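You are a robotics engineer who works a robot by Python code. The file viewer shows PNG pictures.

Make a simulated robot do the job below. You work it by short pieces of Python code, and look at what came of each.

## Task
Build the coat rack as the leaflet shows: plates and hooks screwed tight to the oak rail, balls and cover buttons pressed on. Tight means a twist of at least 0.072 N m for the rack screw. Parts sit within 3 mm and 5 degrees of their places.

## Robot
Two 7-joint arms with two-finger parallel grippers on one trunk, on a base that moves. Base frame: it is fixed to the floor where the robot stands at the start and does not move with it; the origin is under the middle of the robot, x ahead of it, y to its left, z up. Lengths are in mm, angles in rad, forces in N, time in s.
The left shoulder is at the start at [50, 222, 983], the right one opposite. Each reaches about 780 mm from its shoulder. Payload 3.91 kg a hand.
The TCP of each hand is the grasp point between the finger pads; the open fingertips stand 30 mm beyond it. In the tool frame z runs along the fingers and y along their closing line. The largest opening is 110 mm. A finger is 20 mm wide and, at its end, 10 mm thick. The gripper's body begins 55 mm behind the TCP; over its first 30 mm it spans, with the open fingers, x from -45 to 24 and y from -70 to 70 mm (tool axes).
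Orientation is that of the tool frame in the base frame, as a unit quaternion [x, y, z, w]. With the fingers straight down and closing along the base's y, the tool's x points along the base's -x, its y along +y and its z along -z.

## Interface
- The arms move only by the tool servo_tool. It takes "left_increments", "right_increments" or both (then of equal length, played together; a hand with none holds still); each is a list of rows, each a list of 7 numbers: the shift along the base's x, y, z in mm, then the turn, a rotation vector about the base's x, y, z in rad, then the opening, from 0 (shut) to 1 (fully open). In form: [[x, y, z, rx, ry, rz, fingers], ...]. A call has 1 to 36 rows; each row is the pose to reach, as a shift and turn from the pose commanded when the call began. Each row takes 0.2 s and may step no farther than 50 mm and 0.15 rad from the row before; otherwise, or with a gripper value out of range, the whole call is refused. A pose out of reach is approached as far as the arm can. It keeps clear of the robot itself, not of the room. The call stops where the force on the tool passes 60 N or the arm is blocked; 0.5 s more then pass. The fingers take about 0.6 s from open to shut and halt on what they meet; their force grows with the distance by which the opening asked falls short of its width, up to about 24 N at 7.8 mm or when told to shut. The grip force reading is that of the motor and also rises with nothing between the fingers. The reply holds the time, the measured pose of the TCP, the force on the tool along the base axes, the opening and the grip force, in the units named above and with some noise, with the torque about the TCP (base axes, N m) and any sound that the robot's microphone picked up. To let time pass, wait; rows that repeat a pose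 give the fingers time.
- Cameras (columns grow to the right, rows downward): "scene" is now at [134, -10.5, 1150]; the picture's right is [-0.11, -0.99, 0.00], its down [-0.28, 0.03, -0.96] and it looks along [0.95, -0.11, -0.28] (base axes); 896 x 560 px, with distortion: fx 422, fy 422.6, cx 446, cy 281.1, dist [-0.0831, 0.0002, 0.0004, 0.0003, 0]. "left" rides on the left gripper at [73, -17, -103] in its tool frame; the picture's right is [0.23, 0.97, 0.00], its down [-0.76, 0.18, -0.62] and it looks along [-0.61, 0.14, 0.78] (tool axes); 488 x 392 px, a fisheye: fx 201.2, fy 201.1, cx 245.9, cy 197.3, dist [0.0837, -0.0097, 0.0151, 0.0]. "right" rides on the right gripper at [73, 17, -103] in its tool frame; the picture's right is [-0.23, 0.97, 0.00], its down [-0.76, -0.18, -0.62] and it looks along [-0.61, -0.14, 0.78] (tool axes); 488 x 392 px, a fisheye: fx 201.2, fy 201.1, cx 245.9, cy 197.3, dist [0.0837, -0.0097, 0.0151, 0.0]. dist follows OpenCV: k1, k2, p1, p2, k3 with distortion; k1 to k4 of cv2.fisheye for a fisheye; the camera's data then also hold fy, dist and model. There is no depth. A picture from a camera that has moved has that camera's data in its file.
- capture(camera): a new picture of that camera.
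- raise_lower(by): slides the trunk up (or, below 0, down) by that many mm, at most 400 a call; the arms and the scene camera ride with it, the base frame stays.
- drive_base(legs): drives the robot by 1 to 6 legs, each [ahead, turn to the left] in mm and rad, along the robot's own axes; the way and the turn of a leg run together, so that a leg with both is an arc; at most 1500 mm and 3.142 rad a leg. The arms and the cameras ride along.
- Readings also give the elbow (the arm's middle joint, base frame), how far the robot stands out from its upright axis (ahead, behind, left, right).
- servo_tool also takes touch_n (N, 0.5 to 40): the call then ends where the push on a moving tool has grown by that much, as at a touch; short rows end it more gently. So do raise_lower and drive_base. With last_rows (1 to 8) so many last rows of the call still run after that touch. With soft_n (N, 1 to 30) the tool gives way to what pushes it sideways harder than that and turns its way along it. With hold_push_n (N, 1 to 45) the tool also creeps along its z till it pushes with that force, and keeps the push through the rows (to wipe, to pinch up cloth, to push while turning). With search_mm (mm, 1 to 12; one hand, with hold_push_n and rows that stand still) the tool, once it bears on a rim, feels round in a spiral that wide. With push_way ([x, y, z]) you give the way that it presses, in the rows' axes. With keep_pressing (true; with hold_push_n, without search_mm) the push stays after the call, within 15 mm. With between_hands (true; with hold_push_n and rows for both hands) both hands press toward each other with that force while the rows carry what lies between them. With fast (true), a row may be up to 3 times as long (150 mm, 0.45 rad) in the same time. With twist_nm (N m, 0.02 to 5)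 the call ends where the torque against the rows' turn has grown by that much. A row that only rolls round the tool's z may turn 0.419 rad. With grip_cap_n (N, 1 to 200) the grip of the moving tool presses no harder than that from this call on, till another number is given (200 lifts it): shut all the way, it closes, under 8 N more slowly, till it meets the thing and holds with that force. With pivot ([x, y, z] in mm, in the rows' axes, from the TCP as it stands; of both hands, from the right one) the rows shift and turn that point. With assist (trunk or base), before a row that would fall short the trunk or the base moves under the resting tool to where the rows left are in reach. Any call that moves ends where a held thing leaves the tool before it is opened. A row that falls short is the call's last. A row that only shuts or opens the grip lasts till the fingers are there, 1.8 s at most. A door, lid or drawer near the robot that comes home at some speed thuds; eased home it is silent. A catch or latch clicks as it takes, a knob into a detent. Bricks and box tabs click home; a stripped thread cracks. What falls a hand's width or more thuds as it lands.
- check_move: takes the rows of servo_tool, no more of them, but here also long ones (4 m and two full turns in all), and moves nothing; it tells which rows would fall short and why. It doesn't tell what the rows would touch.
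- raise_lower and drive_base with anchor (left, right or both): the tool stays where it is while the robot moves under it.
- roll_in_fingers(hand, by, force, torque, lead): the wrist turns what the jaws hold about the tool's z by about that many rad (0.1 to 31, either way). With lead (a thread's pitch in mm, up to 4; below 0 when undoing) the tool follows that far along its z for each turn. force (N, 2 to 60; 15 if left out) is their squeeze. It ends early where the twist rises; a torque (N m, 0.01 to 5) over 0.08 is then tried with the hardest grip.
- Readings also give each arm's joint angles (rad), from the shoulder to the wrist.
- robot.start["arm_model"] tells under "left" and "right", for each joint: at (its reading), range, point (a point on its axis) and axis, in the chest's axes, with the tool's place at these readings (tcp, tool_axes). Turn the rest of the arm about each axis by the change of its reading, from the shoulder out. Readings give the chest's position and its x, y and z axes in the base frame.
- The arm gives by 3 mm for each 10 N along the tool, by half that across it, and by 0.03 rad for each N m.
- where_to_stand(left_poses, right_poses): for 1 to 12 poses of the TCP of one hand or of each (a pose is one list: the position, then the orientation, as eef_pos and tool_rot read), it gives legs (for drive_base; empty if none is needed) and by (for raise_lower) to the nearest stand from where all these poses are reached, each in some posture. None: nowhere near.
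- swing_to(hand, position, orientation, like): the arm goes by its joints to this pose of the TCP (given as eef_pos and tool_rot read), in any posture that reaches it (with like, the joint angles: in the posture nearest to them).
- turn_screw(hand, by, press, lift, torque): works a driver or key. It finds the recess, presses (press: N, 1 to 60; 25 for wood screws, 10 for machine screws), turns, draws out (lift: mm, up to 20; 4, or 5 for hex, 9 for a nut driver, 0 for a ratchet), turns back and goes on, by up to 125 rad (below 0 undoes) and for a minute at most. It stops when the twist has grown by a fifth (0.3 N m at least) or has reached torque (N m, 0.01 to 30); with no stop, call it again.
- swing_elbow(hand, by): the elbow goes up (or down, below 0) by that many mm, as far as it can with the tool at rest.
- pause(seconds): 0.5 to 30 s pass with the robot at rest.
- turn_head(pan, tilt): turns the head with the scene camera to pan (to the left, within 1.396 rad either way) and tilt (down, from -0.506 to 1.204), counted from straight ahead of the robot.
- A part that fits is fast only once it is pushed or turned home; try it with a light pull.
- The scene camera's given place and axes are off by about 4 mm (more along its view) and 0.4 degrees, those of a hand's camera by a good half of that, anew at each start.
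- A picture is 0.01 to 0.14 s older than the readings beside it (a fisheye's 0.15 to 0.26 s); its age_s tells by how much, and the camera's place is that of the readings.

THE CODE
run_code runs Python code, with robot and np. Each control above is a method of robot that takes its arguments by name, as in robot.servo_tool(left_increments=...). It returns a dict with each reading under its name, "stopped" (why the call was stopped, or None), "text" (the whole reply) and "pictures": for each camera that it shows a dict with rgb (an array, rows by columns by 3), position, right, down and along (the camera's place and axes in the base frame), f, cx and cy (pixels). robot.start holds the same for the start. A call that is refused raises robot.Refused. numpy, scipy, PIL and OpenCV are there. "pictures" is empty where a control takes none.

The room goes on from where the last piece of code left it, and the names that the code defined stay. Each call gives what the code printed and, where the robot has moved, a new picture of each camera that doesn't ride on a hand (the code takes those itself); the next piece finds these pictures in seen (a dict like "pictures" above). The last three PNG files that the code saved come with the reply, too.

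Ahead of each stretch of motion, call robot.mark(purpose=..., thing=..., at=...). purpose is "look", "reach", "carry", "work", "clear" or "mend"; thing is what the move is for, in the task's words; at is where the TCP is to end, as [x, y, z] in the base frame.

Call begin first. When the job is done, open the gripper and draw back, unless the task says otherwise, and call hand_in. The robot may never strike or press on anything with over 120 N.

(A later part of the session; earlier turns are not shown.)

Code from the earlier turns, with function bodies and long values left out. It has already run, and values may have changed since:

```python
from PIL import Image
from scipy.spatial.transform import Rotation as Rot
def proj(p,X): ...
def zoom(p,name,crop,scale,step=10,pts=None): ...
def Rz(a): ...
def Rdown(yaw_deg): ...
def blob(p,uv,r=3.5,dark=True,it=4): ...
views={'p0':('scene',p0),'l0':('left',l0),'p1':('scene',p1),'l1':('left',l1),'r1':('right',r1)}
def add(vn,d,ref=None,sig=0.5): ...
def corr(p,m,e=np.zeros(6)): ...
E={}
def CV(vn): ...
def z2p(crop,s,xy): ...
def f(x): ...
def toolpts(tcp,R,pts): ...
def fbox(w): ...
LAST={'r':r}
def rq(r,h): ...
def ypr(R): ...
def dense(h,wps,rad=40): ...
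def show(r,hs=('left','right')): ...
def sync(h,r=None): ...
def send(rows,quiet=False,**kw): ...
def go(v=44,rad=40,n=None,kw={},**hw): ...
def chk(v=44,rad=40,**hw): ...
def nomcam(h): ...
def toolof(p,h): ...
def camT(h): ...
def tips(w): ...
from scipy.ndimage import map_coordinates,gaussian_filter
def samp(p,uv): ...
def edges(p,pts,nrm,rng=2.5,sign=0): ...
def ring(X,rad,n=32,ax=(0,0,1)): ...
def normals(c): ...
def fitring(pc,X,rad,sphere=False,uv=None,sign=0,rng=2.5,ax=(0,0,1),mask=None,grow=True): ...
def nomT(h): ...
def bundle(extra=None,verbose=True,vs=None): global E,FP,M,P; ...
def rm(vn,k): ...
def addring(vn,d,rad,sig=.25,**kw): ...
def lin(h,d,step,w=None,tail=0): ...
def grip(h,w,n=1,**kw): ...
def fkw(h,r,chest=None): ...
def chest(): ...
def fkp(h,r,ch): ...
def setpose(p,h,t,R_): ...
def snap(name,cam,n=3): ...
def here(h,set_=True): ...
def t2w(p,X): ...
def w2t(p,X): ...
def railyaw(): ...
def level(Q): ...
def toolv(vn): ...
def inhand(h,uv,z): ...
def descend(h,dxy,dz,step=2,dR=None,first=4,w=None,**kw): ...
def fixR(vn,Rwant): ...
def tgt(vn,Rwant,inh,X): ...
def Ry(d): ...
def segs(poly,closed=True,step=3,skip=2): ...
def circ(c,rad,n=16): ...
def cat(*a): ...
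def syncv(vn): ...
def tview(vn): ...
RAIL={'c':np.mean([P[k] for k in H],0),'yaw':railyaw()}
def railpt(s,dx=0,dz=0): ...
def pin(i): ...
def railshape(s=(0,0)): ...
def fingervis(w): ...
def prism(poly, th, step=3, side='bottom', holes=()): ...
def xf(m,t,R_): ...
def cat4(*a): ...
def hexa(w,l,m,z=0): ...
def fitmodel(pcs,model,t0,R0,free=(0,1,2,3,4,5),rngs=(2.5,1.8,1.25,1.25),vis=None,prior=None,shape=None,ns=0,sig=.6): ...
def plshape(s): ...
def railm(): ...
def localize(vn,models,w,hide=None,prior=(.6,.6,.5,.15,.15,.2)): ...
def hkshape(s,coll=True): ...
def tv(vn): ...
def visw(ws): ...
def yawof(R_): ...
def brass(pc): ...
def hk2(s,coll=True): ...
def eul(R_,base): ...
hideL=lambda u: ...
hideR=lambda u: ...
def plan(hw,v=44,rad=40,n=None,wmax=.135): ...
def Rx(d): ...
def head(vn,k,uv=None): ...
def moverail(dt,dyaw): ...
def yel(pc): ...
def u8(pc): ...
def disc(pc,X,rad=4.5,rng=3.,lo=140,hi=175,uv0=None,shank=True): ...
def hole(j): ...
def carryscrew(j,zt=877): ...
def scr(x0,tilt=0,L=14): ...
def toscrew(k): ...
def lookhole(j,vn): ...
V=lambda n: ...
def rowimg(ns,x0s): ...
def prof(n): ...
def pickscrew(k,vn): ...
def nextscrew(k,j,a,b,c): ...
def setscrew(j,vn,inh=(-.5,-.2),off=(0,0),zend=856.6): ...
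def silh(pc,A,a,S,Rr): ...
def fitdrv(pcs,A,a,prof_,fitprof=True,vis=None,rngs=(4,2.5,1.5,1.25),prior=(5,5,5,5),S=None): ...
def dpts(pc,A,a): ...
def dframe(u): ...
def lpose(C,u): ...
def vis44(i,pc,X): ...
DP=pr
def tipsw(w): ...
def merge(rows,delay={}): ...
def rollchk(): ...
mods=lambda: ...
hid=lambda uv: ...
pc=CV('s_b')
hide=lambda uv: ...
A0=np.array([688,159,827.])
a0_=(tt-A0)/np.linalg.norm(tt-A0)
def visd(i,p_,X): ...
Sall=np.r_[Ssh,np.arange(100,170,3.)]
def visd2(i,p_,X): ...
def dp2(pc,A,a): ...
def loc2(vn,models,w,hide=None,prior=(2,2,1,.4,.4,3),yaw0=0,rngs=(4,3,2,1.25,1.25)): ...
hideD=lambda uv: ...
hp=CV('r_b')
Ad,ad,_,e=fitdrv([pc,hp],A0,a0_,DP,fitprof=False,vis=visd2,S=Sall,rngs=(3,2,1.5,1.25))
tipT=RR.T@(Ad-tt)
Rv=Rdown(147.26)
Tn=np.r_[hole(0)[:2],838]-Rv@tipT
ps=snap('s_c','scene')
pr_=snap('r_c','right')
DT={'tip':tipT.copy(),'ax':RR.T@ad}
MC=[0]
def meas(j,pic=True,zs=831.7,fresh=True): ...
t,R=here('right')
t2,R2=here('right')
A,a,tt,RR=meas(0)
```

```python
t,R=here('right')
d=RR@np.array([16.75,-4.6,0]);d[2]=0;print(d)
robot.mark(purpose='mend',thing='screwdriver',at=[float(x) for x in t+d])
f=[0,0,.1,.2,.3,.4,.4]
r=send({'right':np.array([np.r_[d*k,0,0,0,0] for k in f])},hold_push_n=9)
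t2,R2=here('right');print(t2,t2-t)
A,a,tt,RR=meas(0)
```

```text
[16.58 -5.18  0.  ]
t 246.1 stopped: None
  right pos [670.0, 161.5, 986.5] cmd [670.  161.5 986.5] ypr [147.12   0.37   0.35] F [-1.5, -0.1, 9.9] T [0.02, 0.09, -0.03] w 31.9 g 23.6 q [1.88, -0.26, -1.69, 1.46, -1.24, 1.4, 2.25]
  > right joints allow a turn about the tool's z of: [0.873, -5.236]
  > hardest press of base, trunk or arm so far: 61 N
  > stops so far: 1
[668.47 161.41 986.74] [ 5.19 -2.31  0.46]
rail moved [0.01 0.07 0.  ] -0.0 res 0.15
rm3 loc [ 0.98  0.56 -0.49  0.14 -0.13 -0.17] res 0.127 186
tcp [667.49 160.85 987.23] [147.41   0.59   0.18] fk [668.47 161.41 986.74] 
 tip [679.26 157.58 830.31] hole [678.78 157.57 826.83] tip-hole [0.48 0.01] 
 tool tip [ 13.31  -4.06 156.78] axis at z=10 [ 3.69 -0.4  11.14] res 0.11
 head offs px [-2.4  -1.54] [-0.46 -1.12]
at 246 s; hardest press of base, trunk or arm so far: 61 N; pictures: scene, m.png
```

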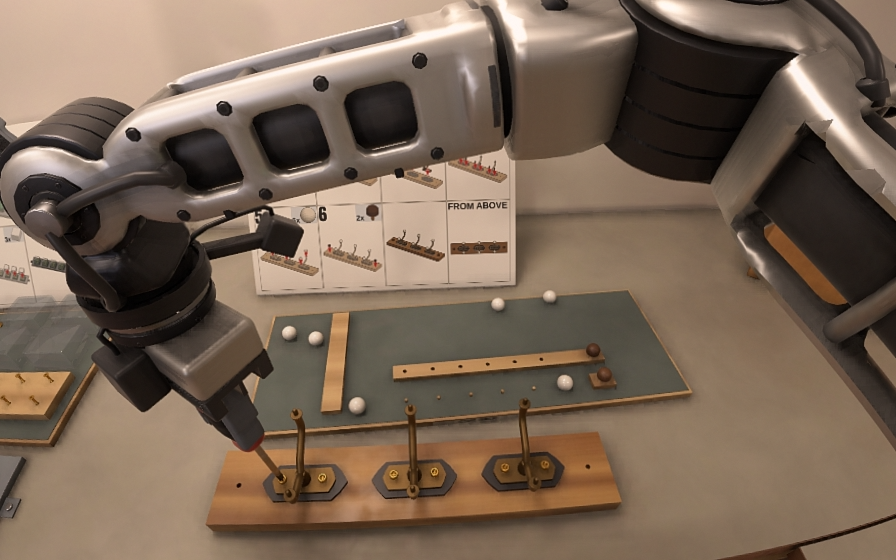

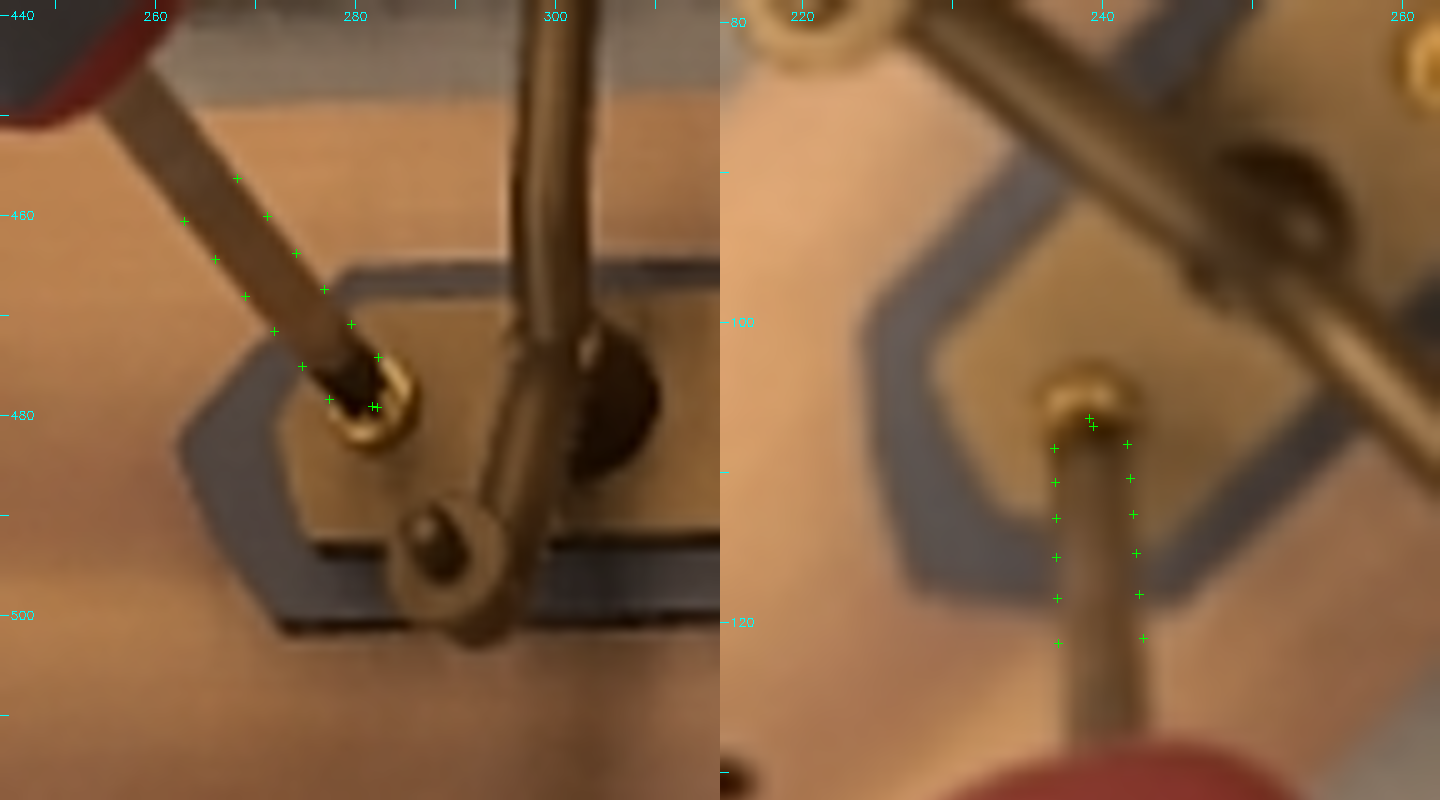

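```python
t,R=here('right')
d=RR@np.array([13.31,-3.7,0]);d[2]=0;print(d)
f=[.18,.36,.54,.72,.88,1,1,1]
r=send({'right':np.array([np.r_[d*k,0,0,0,0] for k in f])},hold_push_n=9)
t2,R2=here('right');print(t2,t2-t)
A,a,tt,RR=meas(0)
```

```text
[13.21 -4.05  0.  ]
t 247.9 stopped: None
  right pos [683.3, 156.9, 985.1] cmd [683.3 156.9 985.1] ypr [147.37   0.44   0.13] F [-0.7, -0.3, 8.8] T [0.04, 0.19, -0.04] w 31.9 g 24.3 q [1.87, -0.25, -1.7, 1.44, -1.24, 1.41, 2.21]
  > right joints allow a turn about the tool's z of: [0.873, -5.236]
  > hardest press of base, trunk or arm so far: 61 N
  > stops so far: 1
[682.82 156.71 986.69] [14.35 -4.7  -0.05]
rail moved [ 0.09 -0.01  0.  ] -0.0 res 0.17
rm4 loc [ 1.54  0.29 -0.46  0.1  -0.21 -0.27] res 0.114 179
tcp [681.28 156.42 987.15] [147.24   0.56   0.01] fk [682.82 156.71 986.69] 
 tip [690.71 155.82 830.06] hole [678.88 157.56 826.83] tip-hole [11.83 -1.74] 
 tool tip [  9.56  -5.41 156.99] axis at z=10 [ 3.7  -0.49 11.19] res 0.5
 head offs px [-2.28 -0.77] [-0.61 -1.24]
at 248 s; hardest press of base, trunk or arm so far: 61 N; pictures: scene, m.png
```

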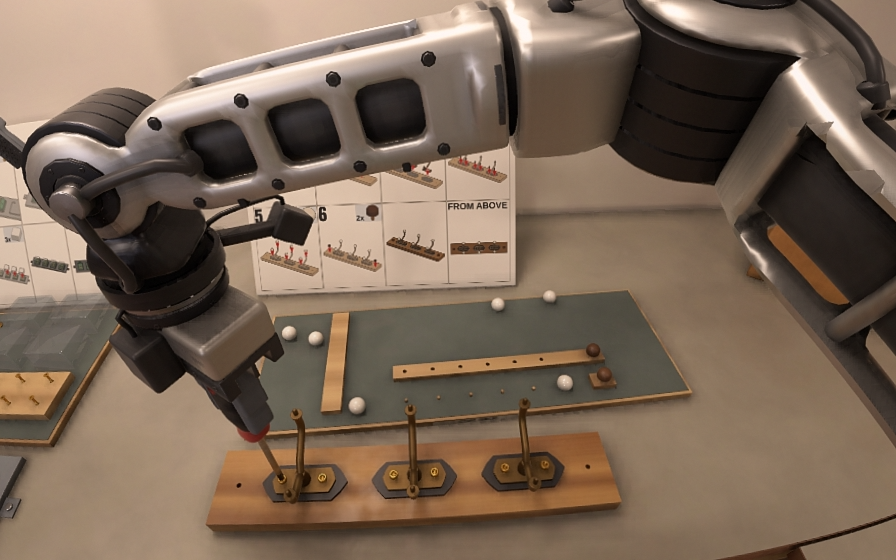

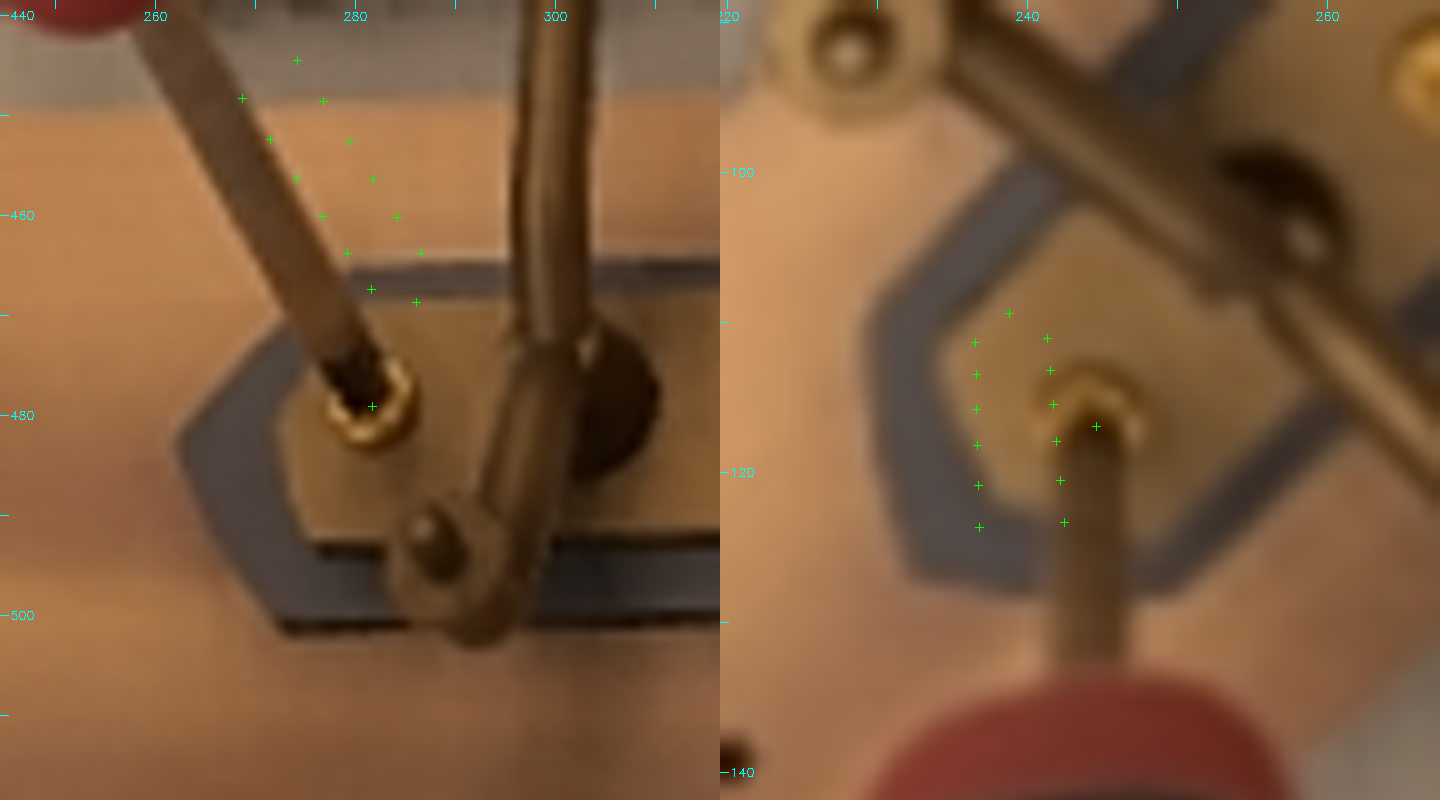

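```python
def initin(j,tt,RR,z=830.2):
    A=np.r_[hole(j)[:2],z];DT['tip']=RR.T@(A-tt);v=np.array([3.5,-.5,11])-DT['tip'];DT['ax']=v/np.linalg.norm(v)
initin(0,tt,RR)
A,a,tt,RR=meas(0,fresh=False)
```

```text
rail moved [ 0. -0.  0.] -0.0 res 0.16
rm4 loc [ 1.53  0.29 -0.46  0.1  -0.21 -0.26] res 0.113 180
tcp [681.29 156.42 987.15] [147.24   0.56   0.01] fk [682.82 156.71 986.69] 
 tip [679.18 157.9  830.19] hole [678.88 157.56 826.83] tip-hole [0.29 0.34] 
 tool tip [ -1.27  -0.92 156.97] axis at z=10 [ 2.9  -0.06 11.03] res 0.14
 head offs px [-2.29 -0.76] [-0.61 -1.24]
at 248 s; hardest press of base, trunk or arm so far: 61 N; pictures: m.png
```

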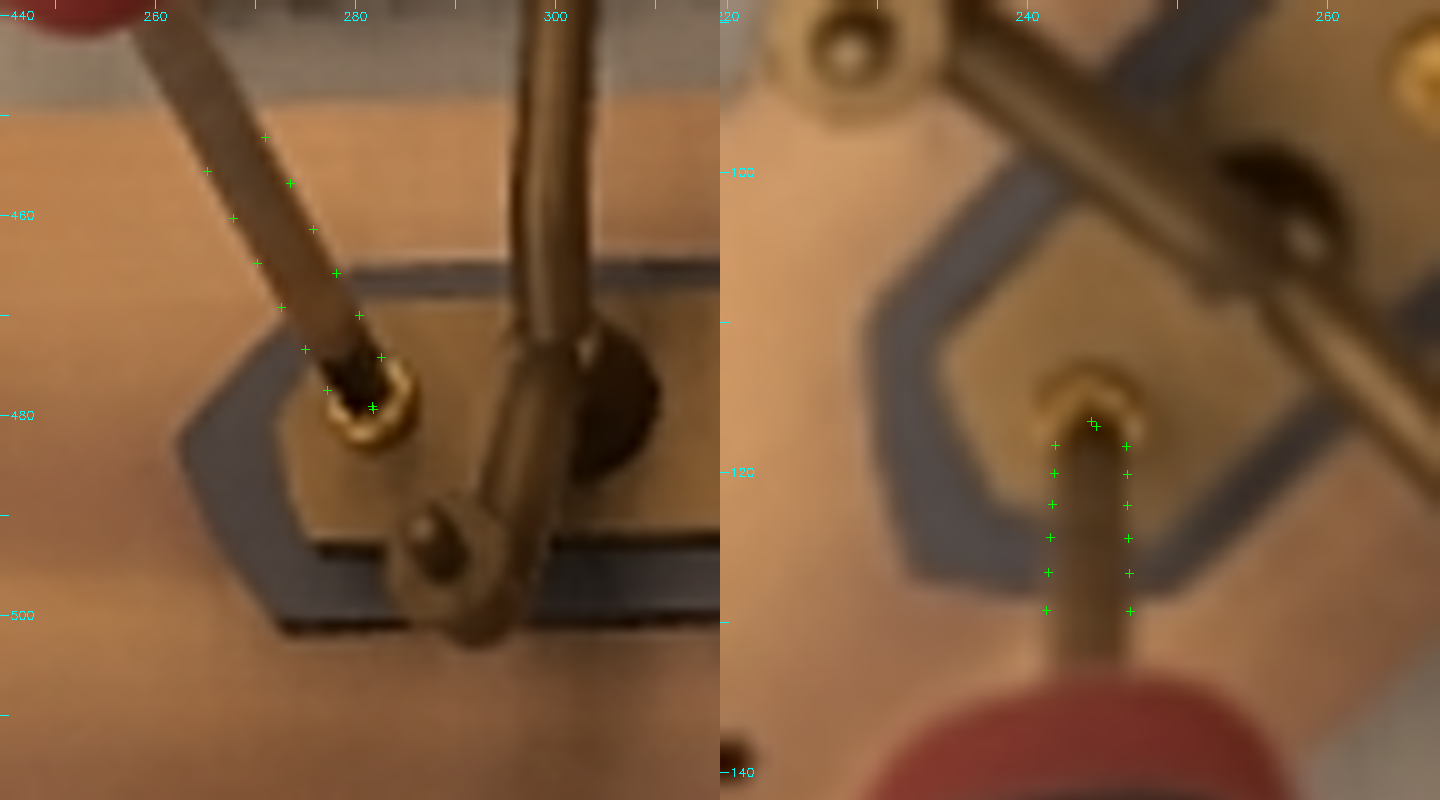

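```python
def rollrows(ang,step,base=np.zeros(3),ax=np.array([0,0,1.]),ease=True):
    n=int(np.ceil(abs(ang)/step+(1.2 if ease else 0)));wt=np.ones(n)
    if ease and n>3: wt[0]=.6;wt[-1]=.25
    u=np.cumsum(wt)/wt.sum()
    return [np.r_[base,ax*ang*k,0] for k in u]
t,R=here('right')
robot.mark(purpose='work',thing='rack screw',at=[float(hole(0)[0]),float(hole(0)[1]),float(t[2]+6)])
b=np.array([-2.3,1.0,8.5])
rows=[np.r_[b[0],b[1],2,0,0,0,0],np.r_[b,0,0,0,0]]+rollrows(np.radians(275),.41,b)
rows.append(rows[-1])
try: r=send({'right':np.array(rows)})
except robot.Refused as e: print('REF',e)
t2,R2=here('right');print(t2,ypr(R2))
A,a,tt,RR=meas(0)
```

```text
t 251.3 stopped: None
  right pos [681.7, 157.3, 990.6] cmd [680.5 157.7 995.2] ypr [61.75  0.27  0.24] F [0.4, 0.4, -0.2] T [-0.01, -0.02, 0.02] w 31.8 g 23.7 q [1.67, -0.24, -1.5, 1.44, -1.48, 1.63, -2.53]
  > right joints allow a turn about the tool's z of: [5.585, -0.349]
  > hardest press of base, trunk or arm so far: 61 N
  > stops so far: 1
[681.1  156.96 991.14] [61.67  0.15  0.21]
rail moved [-0.05  0.02  0.  ] -0.0 res 0.16
rm5 loc [ 1.05  0.24 -0.38  0.07 -0.15  2.45] res 0.161 193
tcp [680.05 156.75 991.52] [60.27  0.24  0.17] fk [681.1  156.96 991.14] 
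 tip [681.68 159.06 834.59] hole [678.84 157.57 826.83] tip-hole [2.84 1.49] 
 tool tip [ -2.72  -1.06 156.93] axis at z=10 [ 4.3   0.26 11.1 ] res 0.15
 head offs px [0.71 1.47] [ 0.92 -1.02]
at 251 s; hardest press of base, trunk or arm so far: 61 N; pictures: scene, m.png
```

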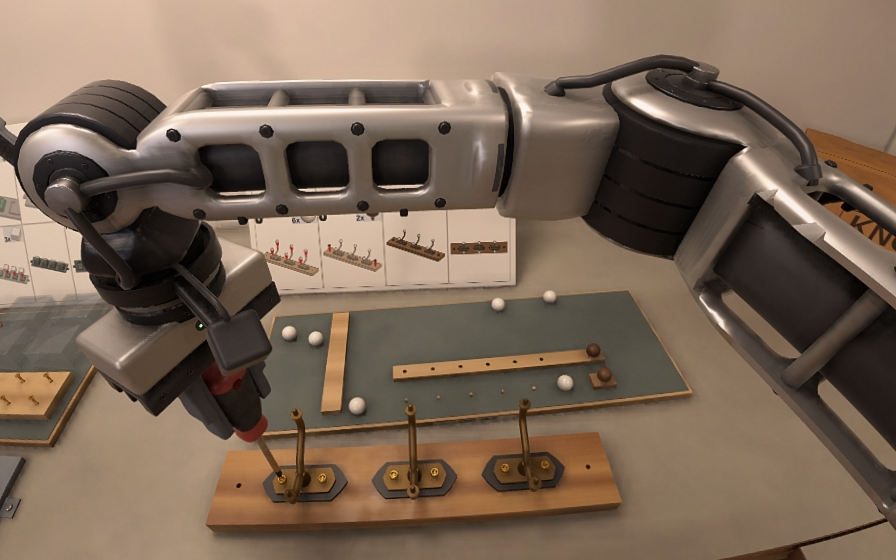

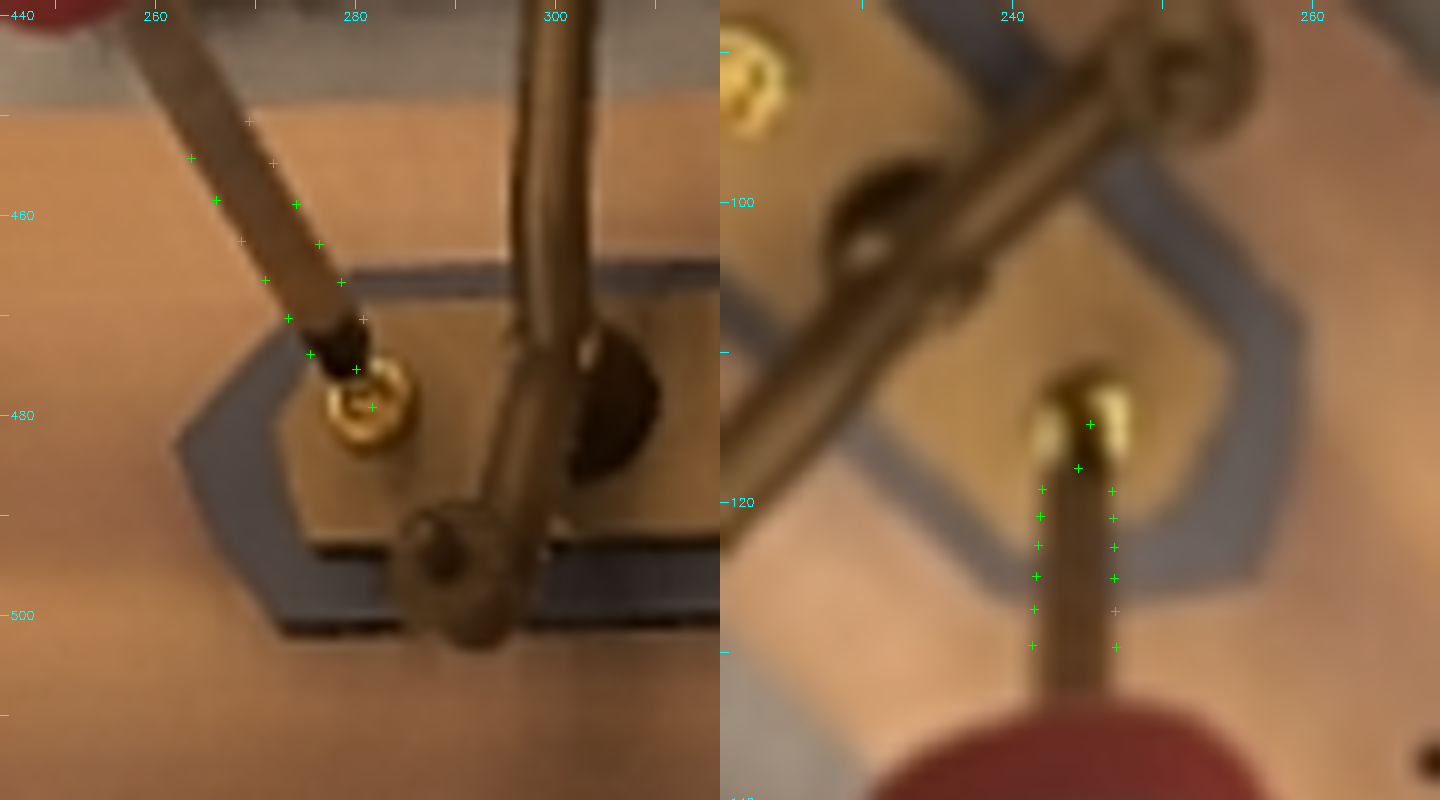

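```python
def rings(vn):
    im=views[vn][1]['rgb'].astype(float)+4;g=(im[...,0]-im[...,1])/(im[...,0]+im[...,1])
    out=[]
    def edge(u,v0,v1,sg):
        vs_=np.arange(v0,v1,.1);pf=map_coordinates(g,[vs_,np.full_like(vs_,u)],order=3);d=sg*np.gradient(gaussian_filter(pf,4));k=d.argmax();w=np.clip(d-.5*d[k],0,None)*(np.abs(vs_-vs_[k])<2);return (w*vs_).sum()/w.sum()
    for (v0,v1,sg,us) in((122,139,1,np.arange(233,252,1.)),(132,150,-1,np.arange(233,252,1.)),(170,196,1,np.arange(250,263,1.))):
        e=np.array([edge(u,v0,v1,sg) for u in us]);c=np.polyfit(us-(243 if v0<160 else 255),e,2);out.append(c[2])
    return np.array(out)
for vn in['r_a','r_b','rm1','rm2','rm3','rm4','rm5']: print(vn,rings(vn).round(2))
```

```text
r_a [132.98 141.29 176.67]
r_b [127.06 137.1  181.84]
rm1 [127.09 137.01 181.79]
rm2 [127.02 136.95 181.83]
rm3 [128.35 138.04 181.05]
rm4 [134.16 142.08 178.08]
rm5 [134.1  142.48 178.07]
at 251 s; hardest press of base, trunk or arm so far: 61 N; pictures: none, as the robot has not moved
```

```python
def gauge(vn):
    g=rings(vn);d=np.linalg.solve([[-.396,.38],[.208,.96]],[g[0]-134.16,g[2]-178.08]);return -1.27+d[0],d[1]
_meas=meas
def meas2(j,pic=True,fresh=True,zs=831.7):
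    A,a,tt,RR=_meas(j,pic,zs,fresh);gx,sl=gauge('rm%d'%MC[0])
    dx=gx-DT['tip'][0];DT['tip']=DT['tip']+[dx,dx*17/73,0];v=np.array([3.,-.2,11])-DT['tip'];DT['ax']=v/np.linalg.norm(v)
    A=tt+RR@DT['tip'];ax=tt+RR@[0,0,157]
    print(' gauge: tool tip',DT['tip'].round(2),'slide',round(sl,2),'tip-hole',(A-hole(j))[:2].round(2),'z',round(A[2],2),'axis-hole',(ax-hole(j))[:2].round(2))
    return A,a,tt,RR
A,a,tt,RR=meas2(0,fresh=False)
dxy=hole(0)[:2]+[.3,.1]-A[:2];print(dxy)
r=send({'right':np.array([np.r_[dxy,0,0,0,0,0],np.r_[dxy,-3,0,0,0,0]])})
print(here('right')[0])
rows=[np.zeros(7)]*2+rollrows(-1.6,.145,ease=False)
r=send({'right':np.array(rows)},hold_push_n=8,twist_nm=0.1)
t2,R2=here('right');print(t2,ypr(R2))
A,a,tt,RR=meas2(0)
```

```text
rail moved [-0.  0.  0.] 0.0 res 0.17
rm5 loc [ 1.05  0.23 -0.38  0.07 -0.15  2.45] res 0.161 193
tcp [680.04 156.75 991.52] [60.27  0.24  0.17] fk [681.1  156.96 991.14] 
 tip [682.32 159.84 834.64] hole [678.83 157.57 826.83] tip-hole [3.49 2.27] 
 tool tip [ -3.72  -1.24 156.88] axis at z=10 [ 5.48  0.18 11.17] res 0.12
 head offs px [0.72 1.47] [ 0.92 -1.02]
 gauge: tool tip [ -1.15  -0.64 156.88] slide -0.04 tip-hole [1.7  0.33] z 834.64 axis-hole [ 0.57 -0.35]
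[-1.4  -0.23]
t 252.2 stopped: None
  right pos [678.9, 157.2, 987.6] cmd [679.7 156.7 988.1] ypr [62.1   0.28  0.24] F [0.0, 0.2, -0.5] T [-0.04, -0.01, 0.01] w 31.8 g 24.0 q [1.66, -0.24, -1.5, 1.45, -1.48, 1.62, -2.53]
  > right joints allow a turn about the tool's z of: [5.585, -0.349]
  > hardest press of base, trunk or arm so far: 61 N
  > stops so far: 1
[679.02 157.7  988.1 ]
t 255.4 stopped: None
  right pos [678.6, 157.9, 985.4] cmd [678.6 157.9 985.4] ypr [-29.66  -0.26   0.52] F [0.5, 0.0, 6.8] T [0.06, 0.05, 0.05] w 31.8 g 24.1 q [1.7, -0.24, -1.55, 1.46, -1.45, 1.57, -0.92]
  > right joints allow a turn about the tool's z of: [4.014, -2.094]
  > hardest press of base, trunk or arm so far: 61 N
  > stops so far: 1
[678.5  157.86 985.51] [-29.72  -0.15   0.49]
rail moved [0.02 0.03 0.  ] 0.01 res 0.16
rm6 loc [-0.42  0.41 -0.11  0.16  0.02  1.09] res 0.613 240
tcp [678.92 157.45 985.63] [-30.34  -0.16   0.39] fk [678.5  157.86 985.51] 
 tip [680.65 156.73 828.77] hole [678.84 157.61 826.83] tip-hole [ 1.81 -0.87] 
 tool tip [ -2.02  -0.9  156.85] axis at z=10 [ 5.25 -0.01 11.03] res 0.28
 head offs px [-2.44 -0.84] [-0.31 -0.95]
 gauge: tool tip [ -0.64  -0.58 156.85] slide -0.17 tip-hole [0.78 0.1 ] z 828.78 axis-hole [0.52 0.93]
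at 255 s; hardest press of base, trunk or arm so far: 61 N; pictures: scene, m.png
```

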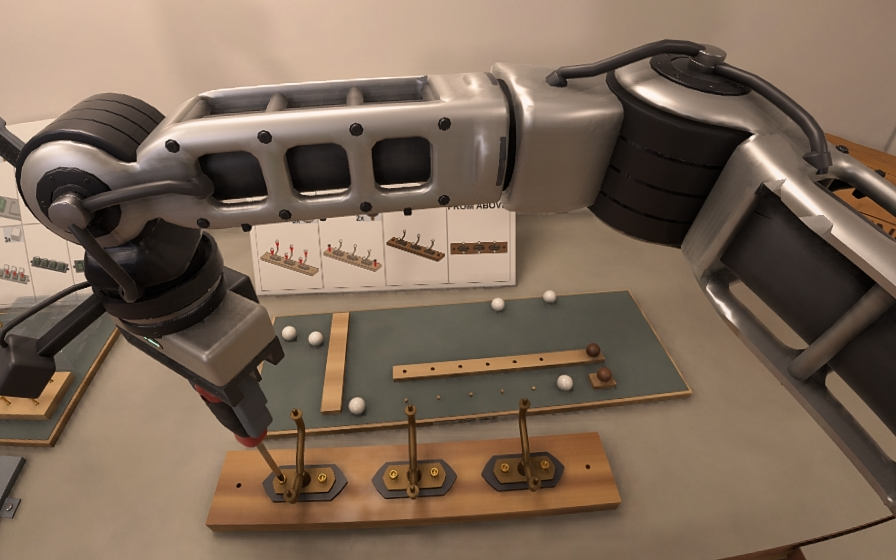

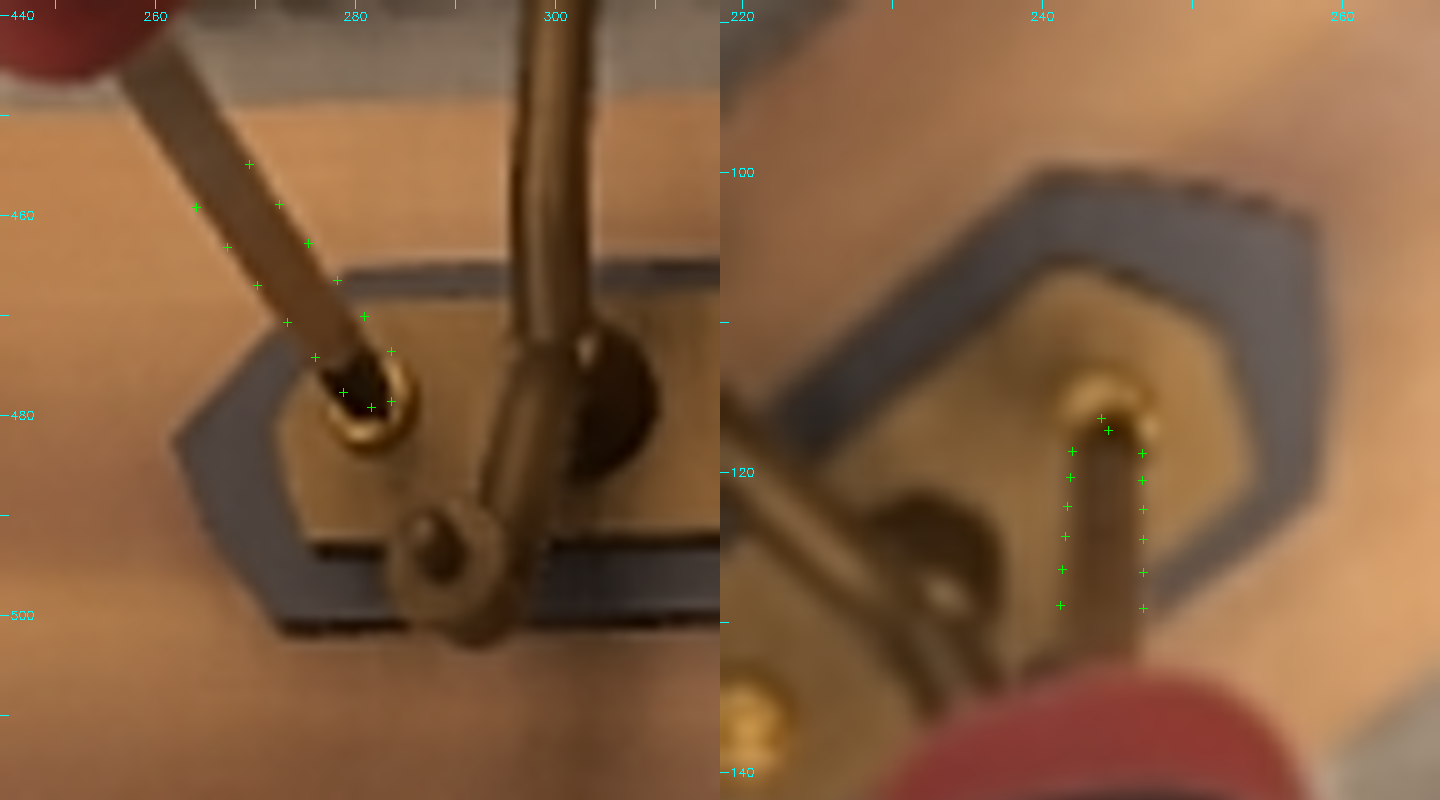

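```python
rows=rollrows(-1.9,.145,ease=False)
r=send({'right':np.array(rows)},hold_push_n=8,twist_nm=0.07)
t2,R2=here('right');print(t2,ypr(R2))
print([robot.capture(camera='right').get('right_wrist_torque') for _ in range(5)])
p=snap('s_x','scene');p2=snap('r_x','right');print(gauge('r_x'))
Image.fromarray(np.hstack([zoom(p,None,(245,439,317,519),10),zoom(p2,None,(220,89,268,143),15)[:800]])).save('m.png')
```

```text
t 258.8 stopped: None
  right pos [679.7, 158.3, 984.4] cmd [679.7 158.3 984.4] ypr [-138.78   -0.36    0.01] F [0.5, 0.2, 9.4] T [0.02, -0.06, 0.01] w 31.8 g 23.9 q [1.78, -0.25, -1.62, 1.44, -1.36, 1.5, 0.96]
  > right joints allow a turn about the tool's z of: [2.094, -3.84]
  > hardest press of base, trunk or arm so far: 61 N
  > stops so far: 1
[679.84 158.6  985.4 ] [-138.84   -0.24   -0.02]
[None, None, None, None, None]
(np.float64(-0.6785672103141156), np.float64(0.04492649443163877))
at 259 s; hardest press of base, trunk or arm so far: 61 N; pictures: scene, m.png
```

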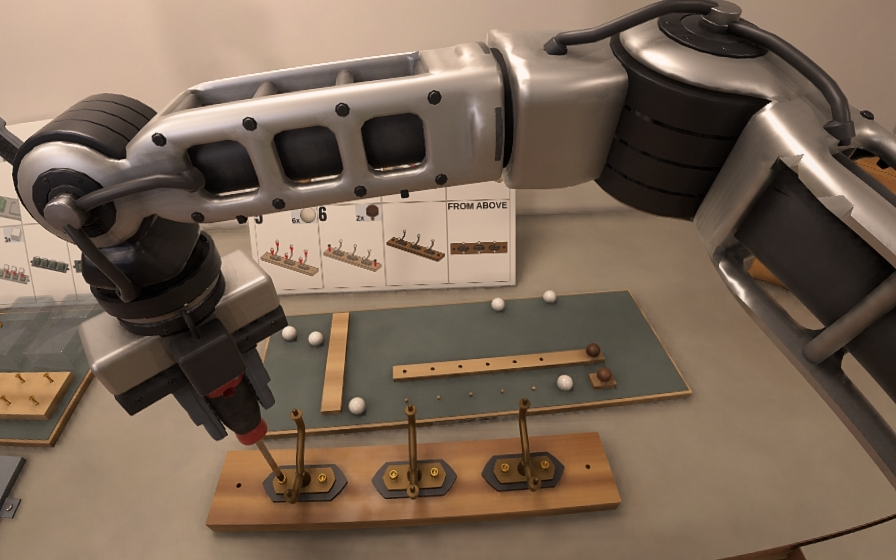

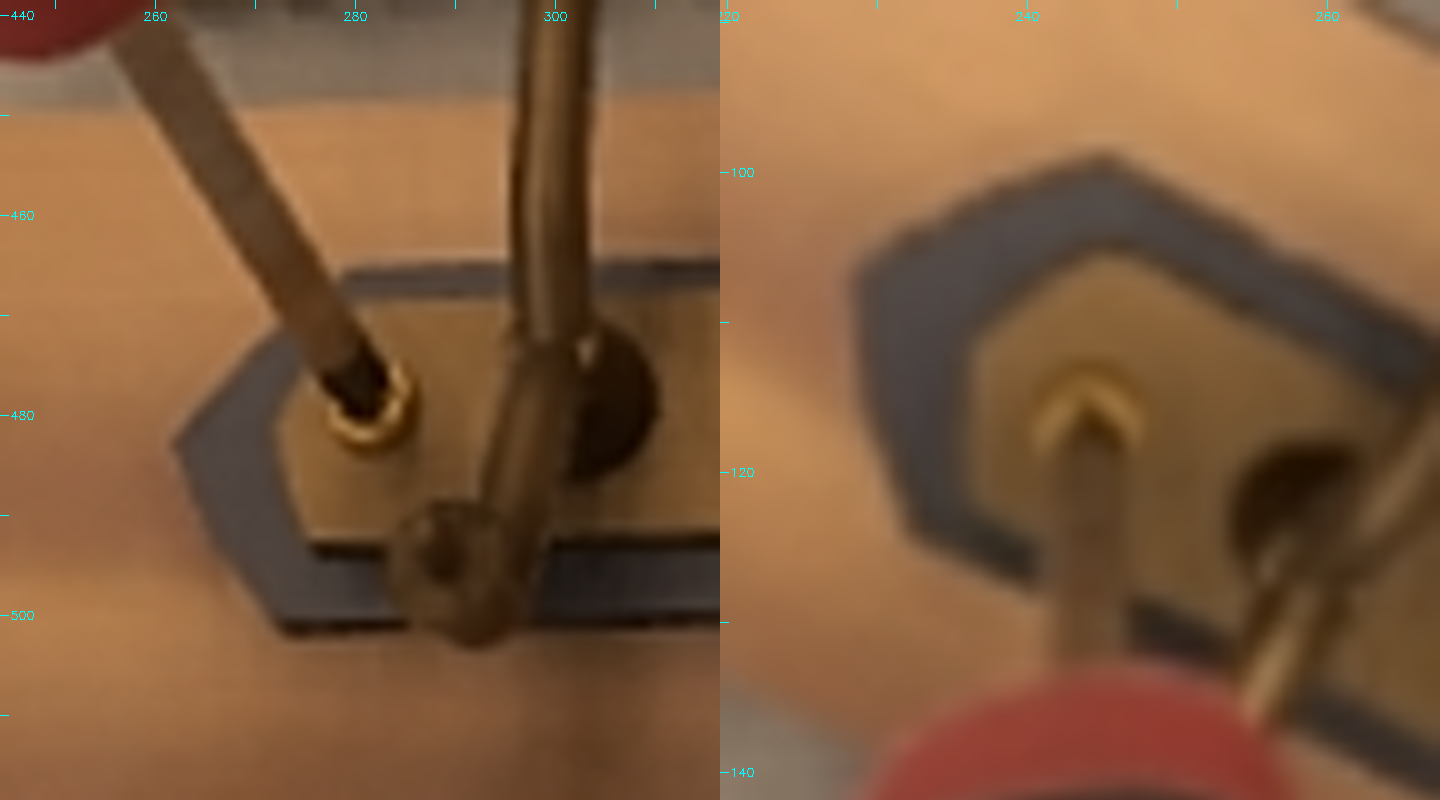

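```python
ST=[]
def fwd(ang,step,tw=0.09,lead=0,push=8):
    rows=[np.zeros(7)]*lead+rollrows(-ang,step,ease=False)
    r=send({'right':np.array(rows)},quiet=True,hold_push_n=push,twist_nm=tw)
    t2,R2=here('right');ST.append((r['clock'],t2[2],r['right_joint angles'][6]))
    print('fwd t',r['clock'],'z',round(t2[2],2),'xy',t2[:2].round(1),'yaw',ypr(R2),'q7',r['right_joint angles'][6],'F',r['right_wrist_force'],'T',r['right_wrist_torque'],'stop',r['stopped'],[l for l in r['text'].split('\n') if 'sound' in l or 'heard' in l])
    return r
def back(ang=np.radians(275),up=8.5,dxy=(0,0)):
    b=np.r_[dxy,up];rows=[np.r_[0,0,up*.7,0,0,0,0],np.r_[b,0,0,0,0]]+rollrows(ang,.41,b);rows.append(rows[-1])
    r=send({'right':np.array(rows)},quiet=True);t2,R2=here('right')
    print('back t',r['clock'],t2.round(2),ypr(R2),'q7',r['right_joint angles'][6],'F',r['right_wrist_force'],'T',r['right_wrist_torque'],r['stopped'],'elbow',r['right_elbow']);return r
r=fwd(1.6,.145)
if not r['stopped']:
    r=back();A,a,tt,RR=meas2(0)
```

```text
fwd t 261.6 z 985.49 xy [679.9 157.9] yaw [129.77   0.05  -0.05] q7 2.527 F [0.6, -1.3, 6.7] T [-0.1, -0.11, 0.0] stop None []
back t 264.9 [679.78 157.98 989.85] [44.76  0.35  0.06] q7 -2.231 F [-0.9, 0.5, -0.7] T [-0.02, 0.01, 0.0] None elbow [697.1, -129.3, 1162.0]
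rail moved [-0.03 -0.06  0.  ] 0.01 res 0.17
rm7 loc [ 0.37  0.16 -0.6   0.06 -0.08  3.55] res 0.144 240
tcp [679.41 157.83 990.44] [42.73  0.4   0.04] fk [679.78 157.98 989.85] 
 tip [681.97 159.24 833.65] hole [678.78 157.54 826.83] tip-hole [3.19 1.7 ] 
 tool tip [ -3.57  -1.53 156.77] axis at z=10 [ 5.6   0.12 11.07] res 0.12
 head offs px [ 0.65 -2.01] [-0.08 -0.55]
 gauge: tool tip [ -0.52  -0.82 156.77] slide -0.18 tip-hole [0.47 0.15] z 833.67 axis-hole [-0.47  0.4 ]
at 265 s; hardest press of base, trunk or arm so far: 61 N; pictures: scene, m.png
```

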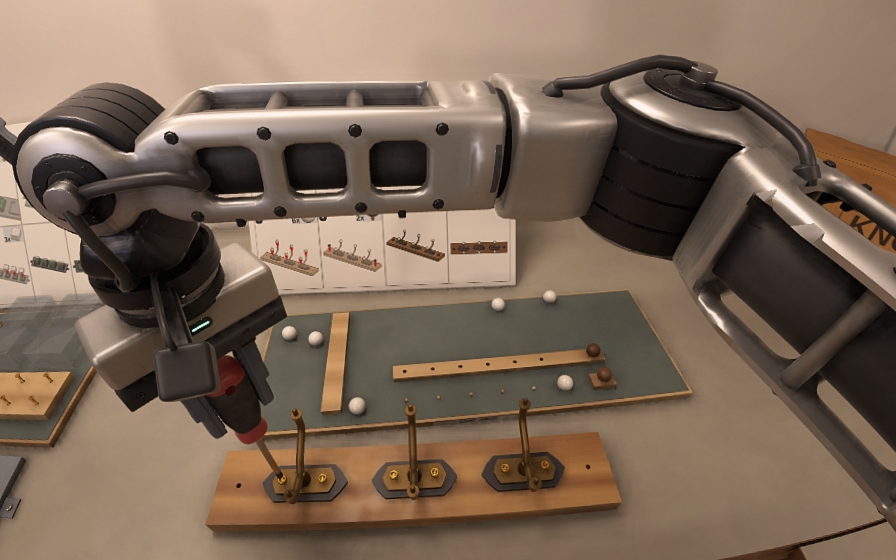

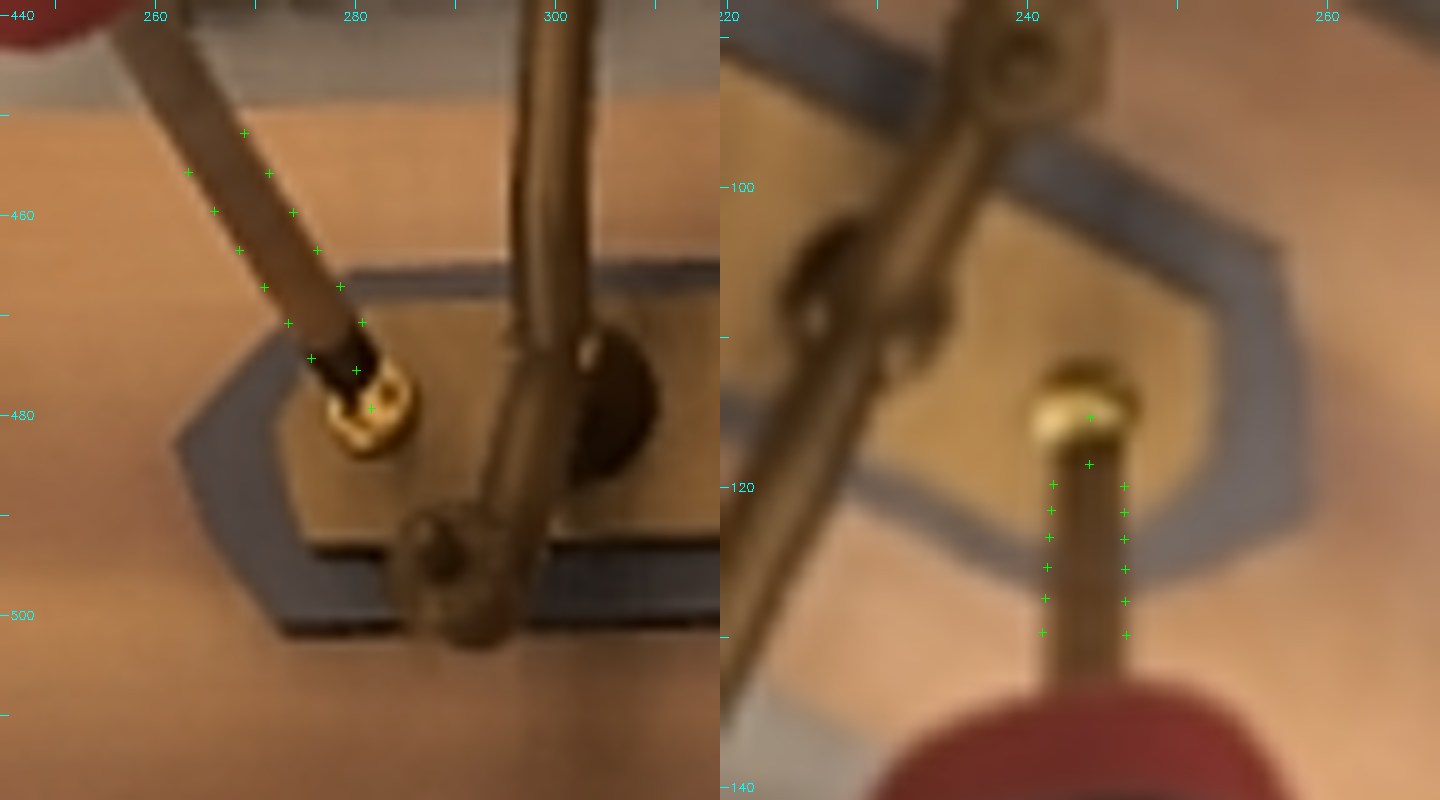

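```python
r=fwd(np.radians(275),.2,lead=3)
if not r['stopped']:
    r=back();A,a,tt,RR=meas2(0)
```

```text
fwd t 270.8 z 984.65 xy [679.2 158.5] yaw [129.39  -0.24  -0.22] q7 2.543 F [0.8, -0.4, 7.1] T [-0.06, -0.1, 0.02] stop None []
back t 274.1 [679.91 157.45 989.29] [44.63  0.23  0.08] q7 -2.227 F [-0.9, -0.4, 0.4] T [0.01, 0.0, 0.0] None elbow [697.6, -128.1, 1159.7]
rail moved [-0.11 -0.06  0.  ] 0.02 res 0.16
rm8 loc [ 1.42  0.29 -0.24  0.06 -0.2   1.95] res 0.154 236
tcp [678.48 157.19 989.53] [43.52  0.34  0.05] fk [679.91 157.45 989.29] 
 tip [681.8  158.83 832.82] hole [678.63 157.48 826.83] tip-hole [3.17 1.35] 
 tool tip [ -4.12  -1.85 156.68] axis at z=10 [ 5.54  0.03 11.01] res 0.14
 head offs px [-1.84 -1.14] [-0.04 -1.2 ]
 gauge: tool tip [ -0.32  -0.97 156.68] slide -0.01 tip-hole [-0.19 -0.62] z 832.84 axis-hole [-1.09 -0.14]
at 274 s; hardest press of base, trunk or arm so far: 61 N; pictures: scene, m.png
```

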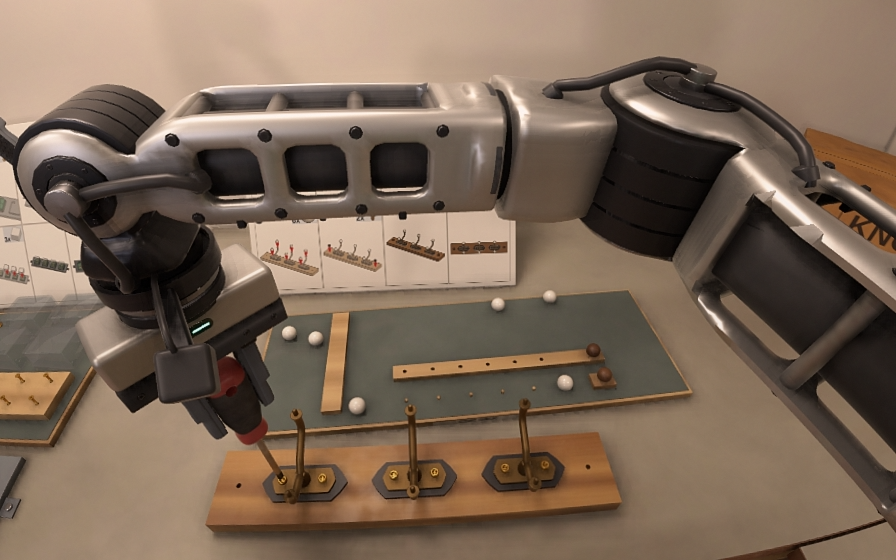

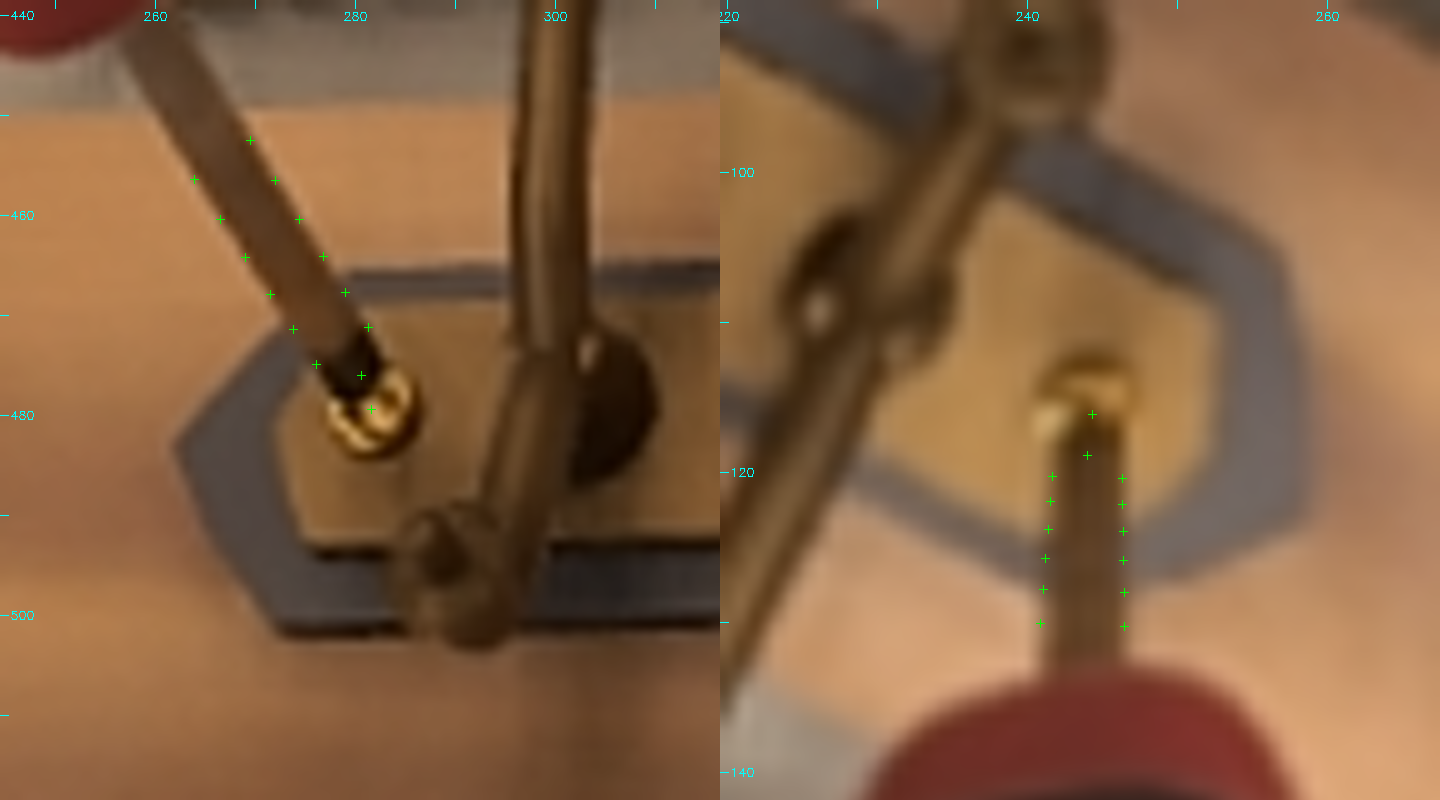

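```python
for k in range(2):
    r=fwd(np.radians(275),.2,lead=3)
    if r['stopped']: print(r['text']);break
    r=back();A,a,tt,RR=meas2(0)
    if np.linalg.norm(A[:2]-hole(0)[:2]-[.2,0])>1.2: break
```

```text
fwd t 279.9 z 984.11 xy [678.7 158.5] yaw [129.94  -0.31  -0.23] q7 2.539 F [0.1, -0.2, 9.5] T [-0.04, -0.08, 0.05] stop None []
back t 283.3 [680.   157.57 989.1 ] [44.46  0.25  0.22] q7 -2.224 F [0.3, -0.5, -0.2] T [0.02, 0.03, 0.02] None elbow [695.7, -130.2, 1159.6]
rail moved [0.03 0.   0.  ] 0.01 res 0.15
rm9 loc [ 1.34  0.74  0.01  0.04 -0.17  3.34] res 0.166 236
tcp [678.64 156.88 989.09] [42.55  0.34  0.2 ] fk [680.   157.57 989.1 ] 
 tip [681.08 158.28 832.46] hole [678.65 157.48 826.83] tip-hole [2.44 0.8 ] 
 tool tip [ -3.06  -1.66 156.62] axis at z=10 [ 5.65  0.09 10.89] res 0.12
 head offs px [-2.11 -0.98] [-0.08 -1.28]
 gauge: tool tip [ -0.21  -1.   156.62] slide 0.03 tip-hole [-0.11 -0.64] z 832.47 axis-hole [-0.95 -0.05]
fwd t 287.1 z 984.22 xy [679.3 158.6] yaw [-94.91  -0.55   0.07] q7 0.211 F [-1.5, 0.8, -0.4] T [-0.02, -0.01, 0.01] stop stopped in row 17 (right hand): the torque grew by the amount asked; the commanded pose is now the measured one []
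clock: 287.1
left_eef_pos: [774.3, 345.6, 1160.8]
left_tool_rot: [0.674, 0.674, -0.214, 0.214]
left_wrist_force: [-0.2, 0.8, 0.0]
left_wrist_torque: [0.0, -0.03, 0.02]
left_gripper_width: 41.9
left_gripper_force: 0.1
left_joint angles: [1.665, 1.187, -1.059, 1.436, 2.161, -1.927, -1.026]
left_elbow: [538.2, 496.4, 1154.5]
right_eef_pos: [680.2, 158.2, 983.8]
right_tool_rot: [0.736, 0.676, 0.004, 0.002]
right_wrist_force: [-1.5, 0.8, -0.4]
right_wrist_torque: [-0.02, -0.01, 0.01]
right_gripper_width: 31.8
right_gripper_force: 24.3
right_joint angles: [1.728, -0.246, -1.574, 1.45, -1.424, 1.548, 0.211]
right_elbow: [691.6, -131.2, 1176.4]
right joints allow a turn about the tool's z of: [2.793, -3.142]
trunk travel left (down, up): [-375.0, 108.0]
robot x, y, heading: [361.9, -1.3, 0.002]
stands out: [468.0, 293.0, 553.0, 293.0]
chest position: [363.6, -0.8, 1132.1]
chest axes: [[1.0, 0.0017, 0.0001], [-0.0017, 1.0, 0.0], [-0.0001, 0.0, 1.0]]
head pan, tilt: [-0.049, 0.719]
hardest press of base, trunk or arm so far: 61 N
stops so far: 1
stopped in row 17 (right hand): the torque grew by the amount asked; the commanded pose is now the measured one
at 287 s; hardest press of base, trunk or arm so far: 61 N; pictures: scene, m.png
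```

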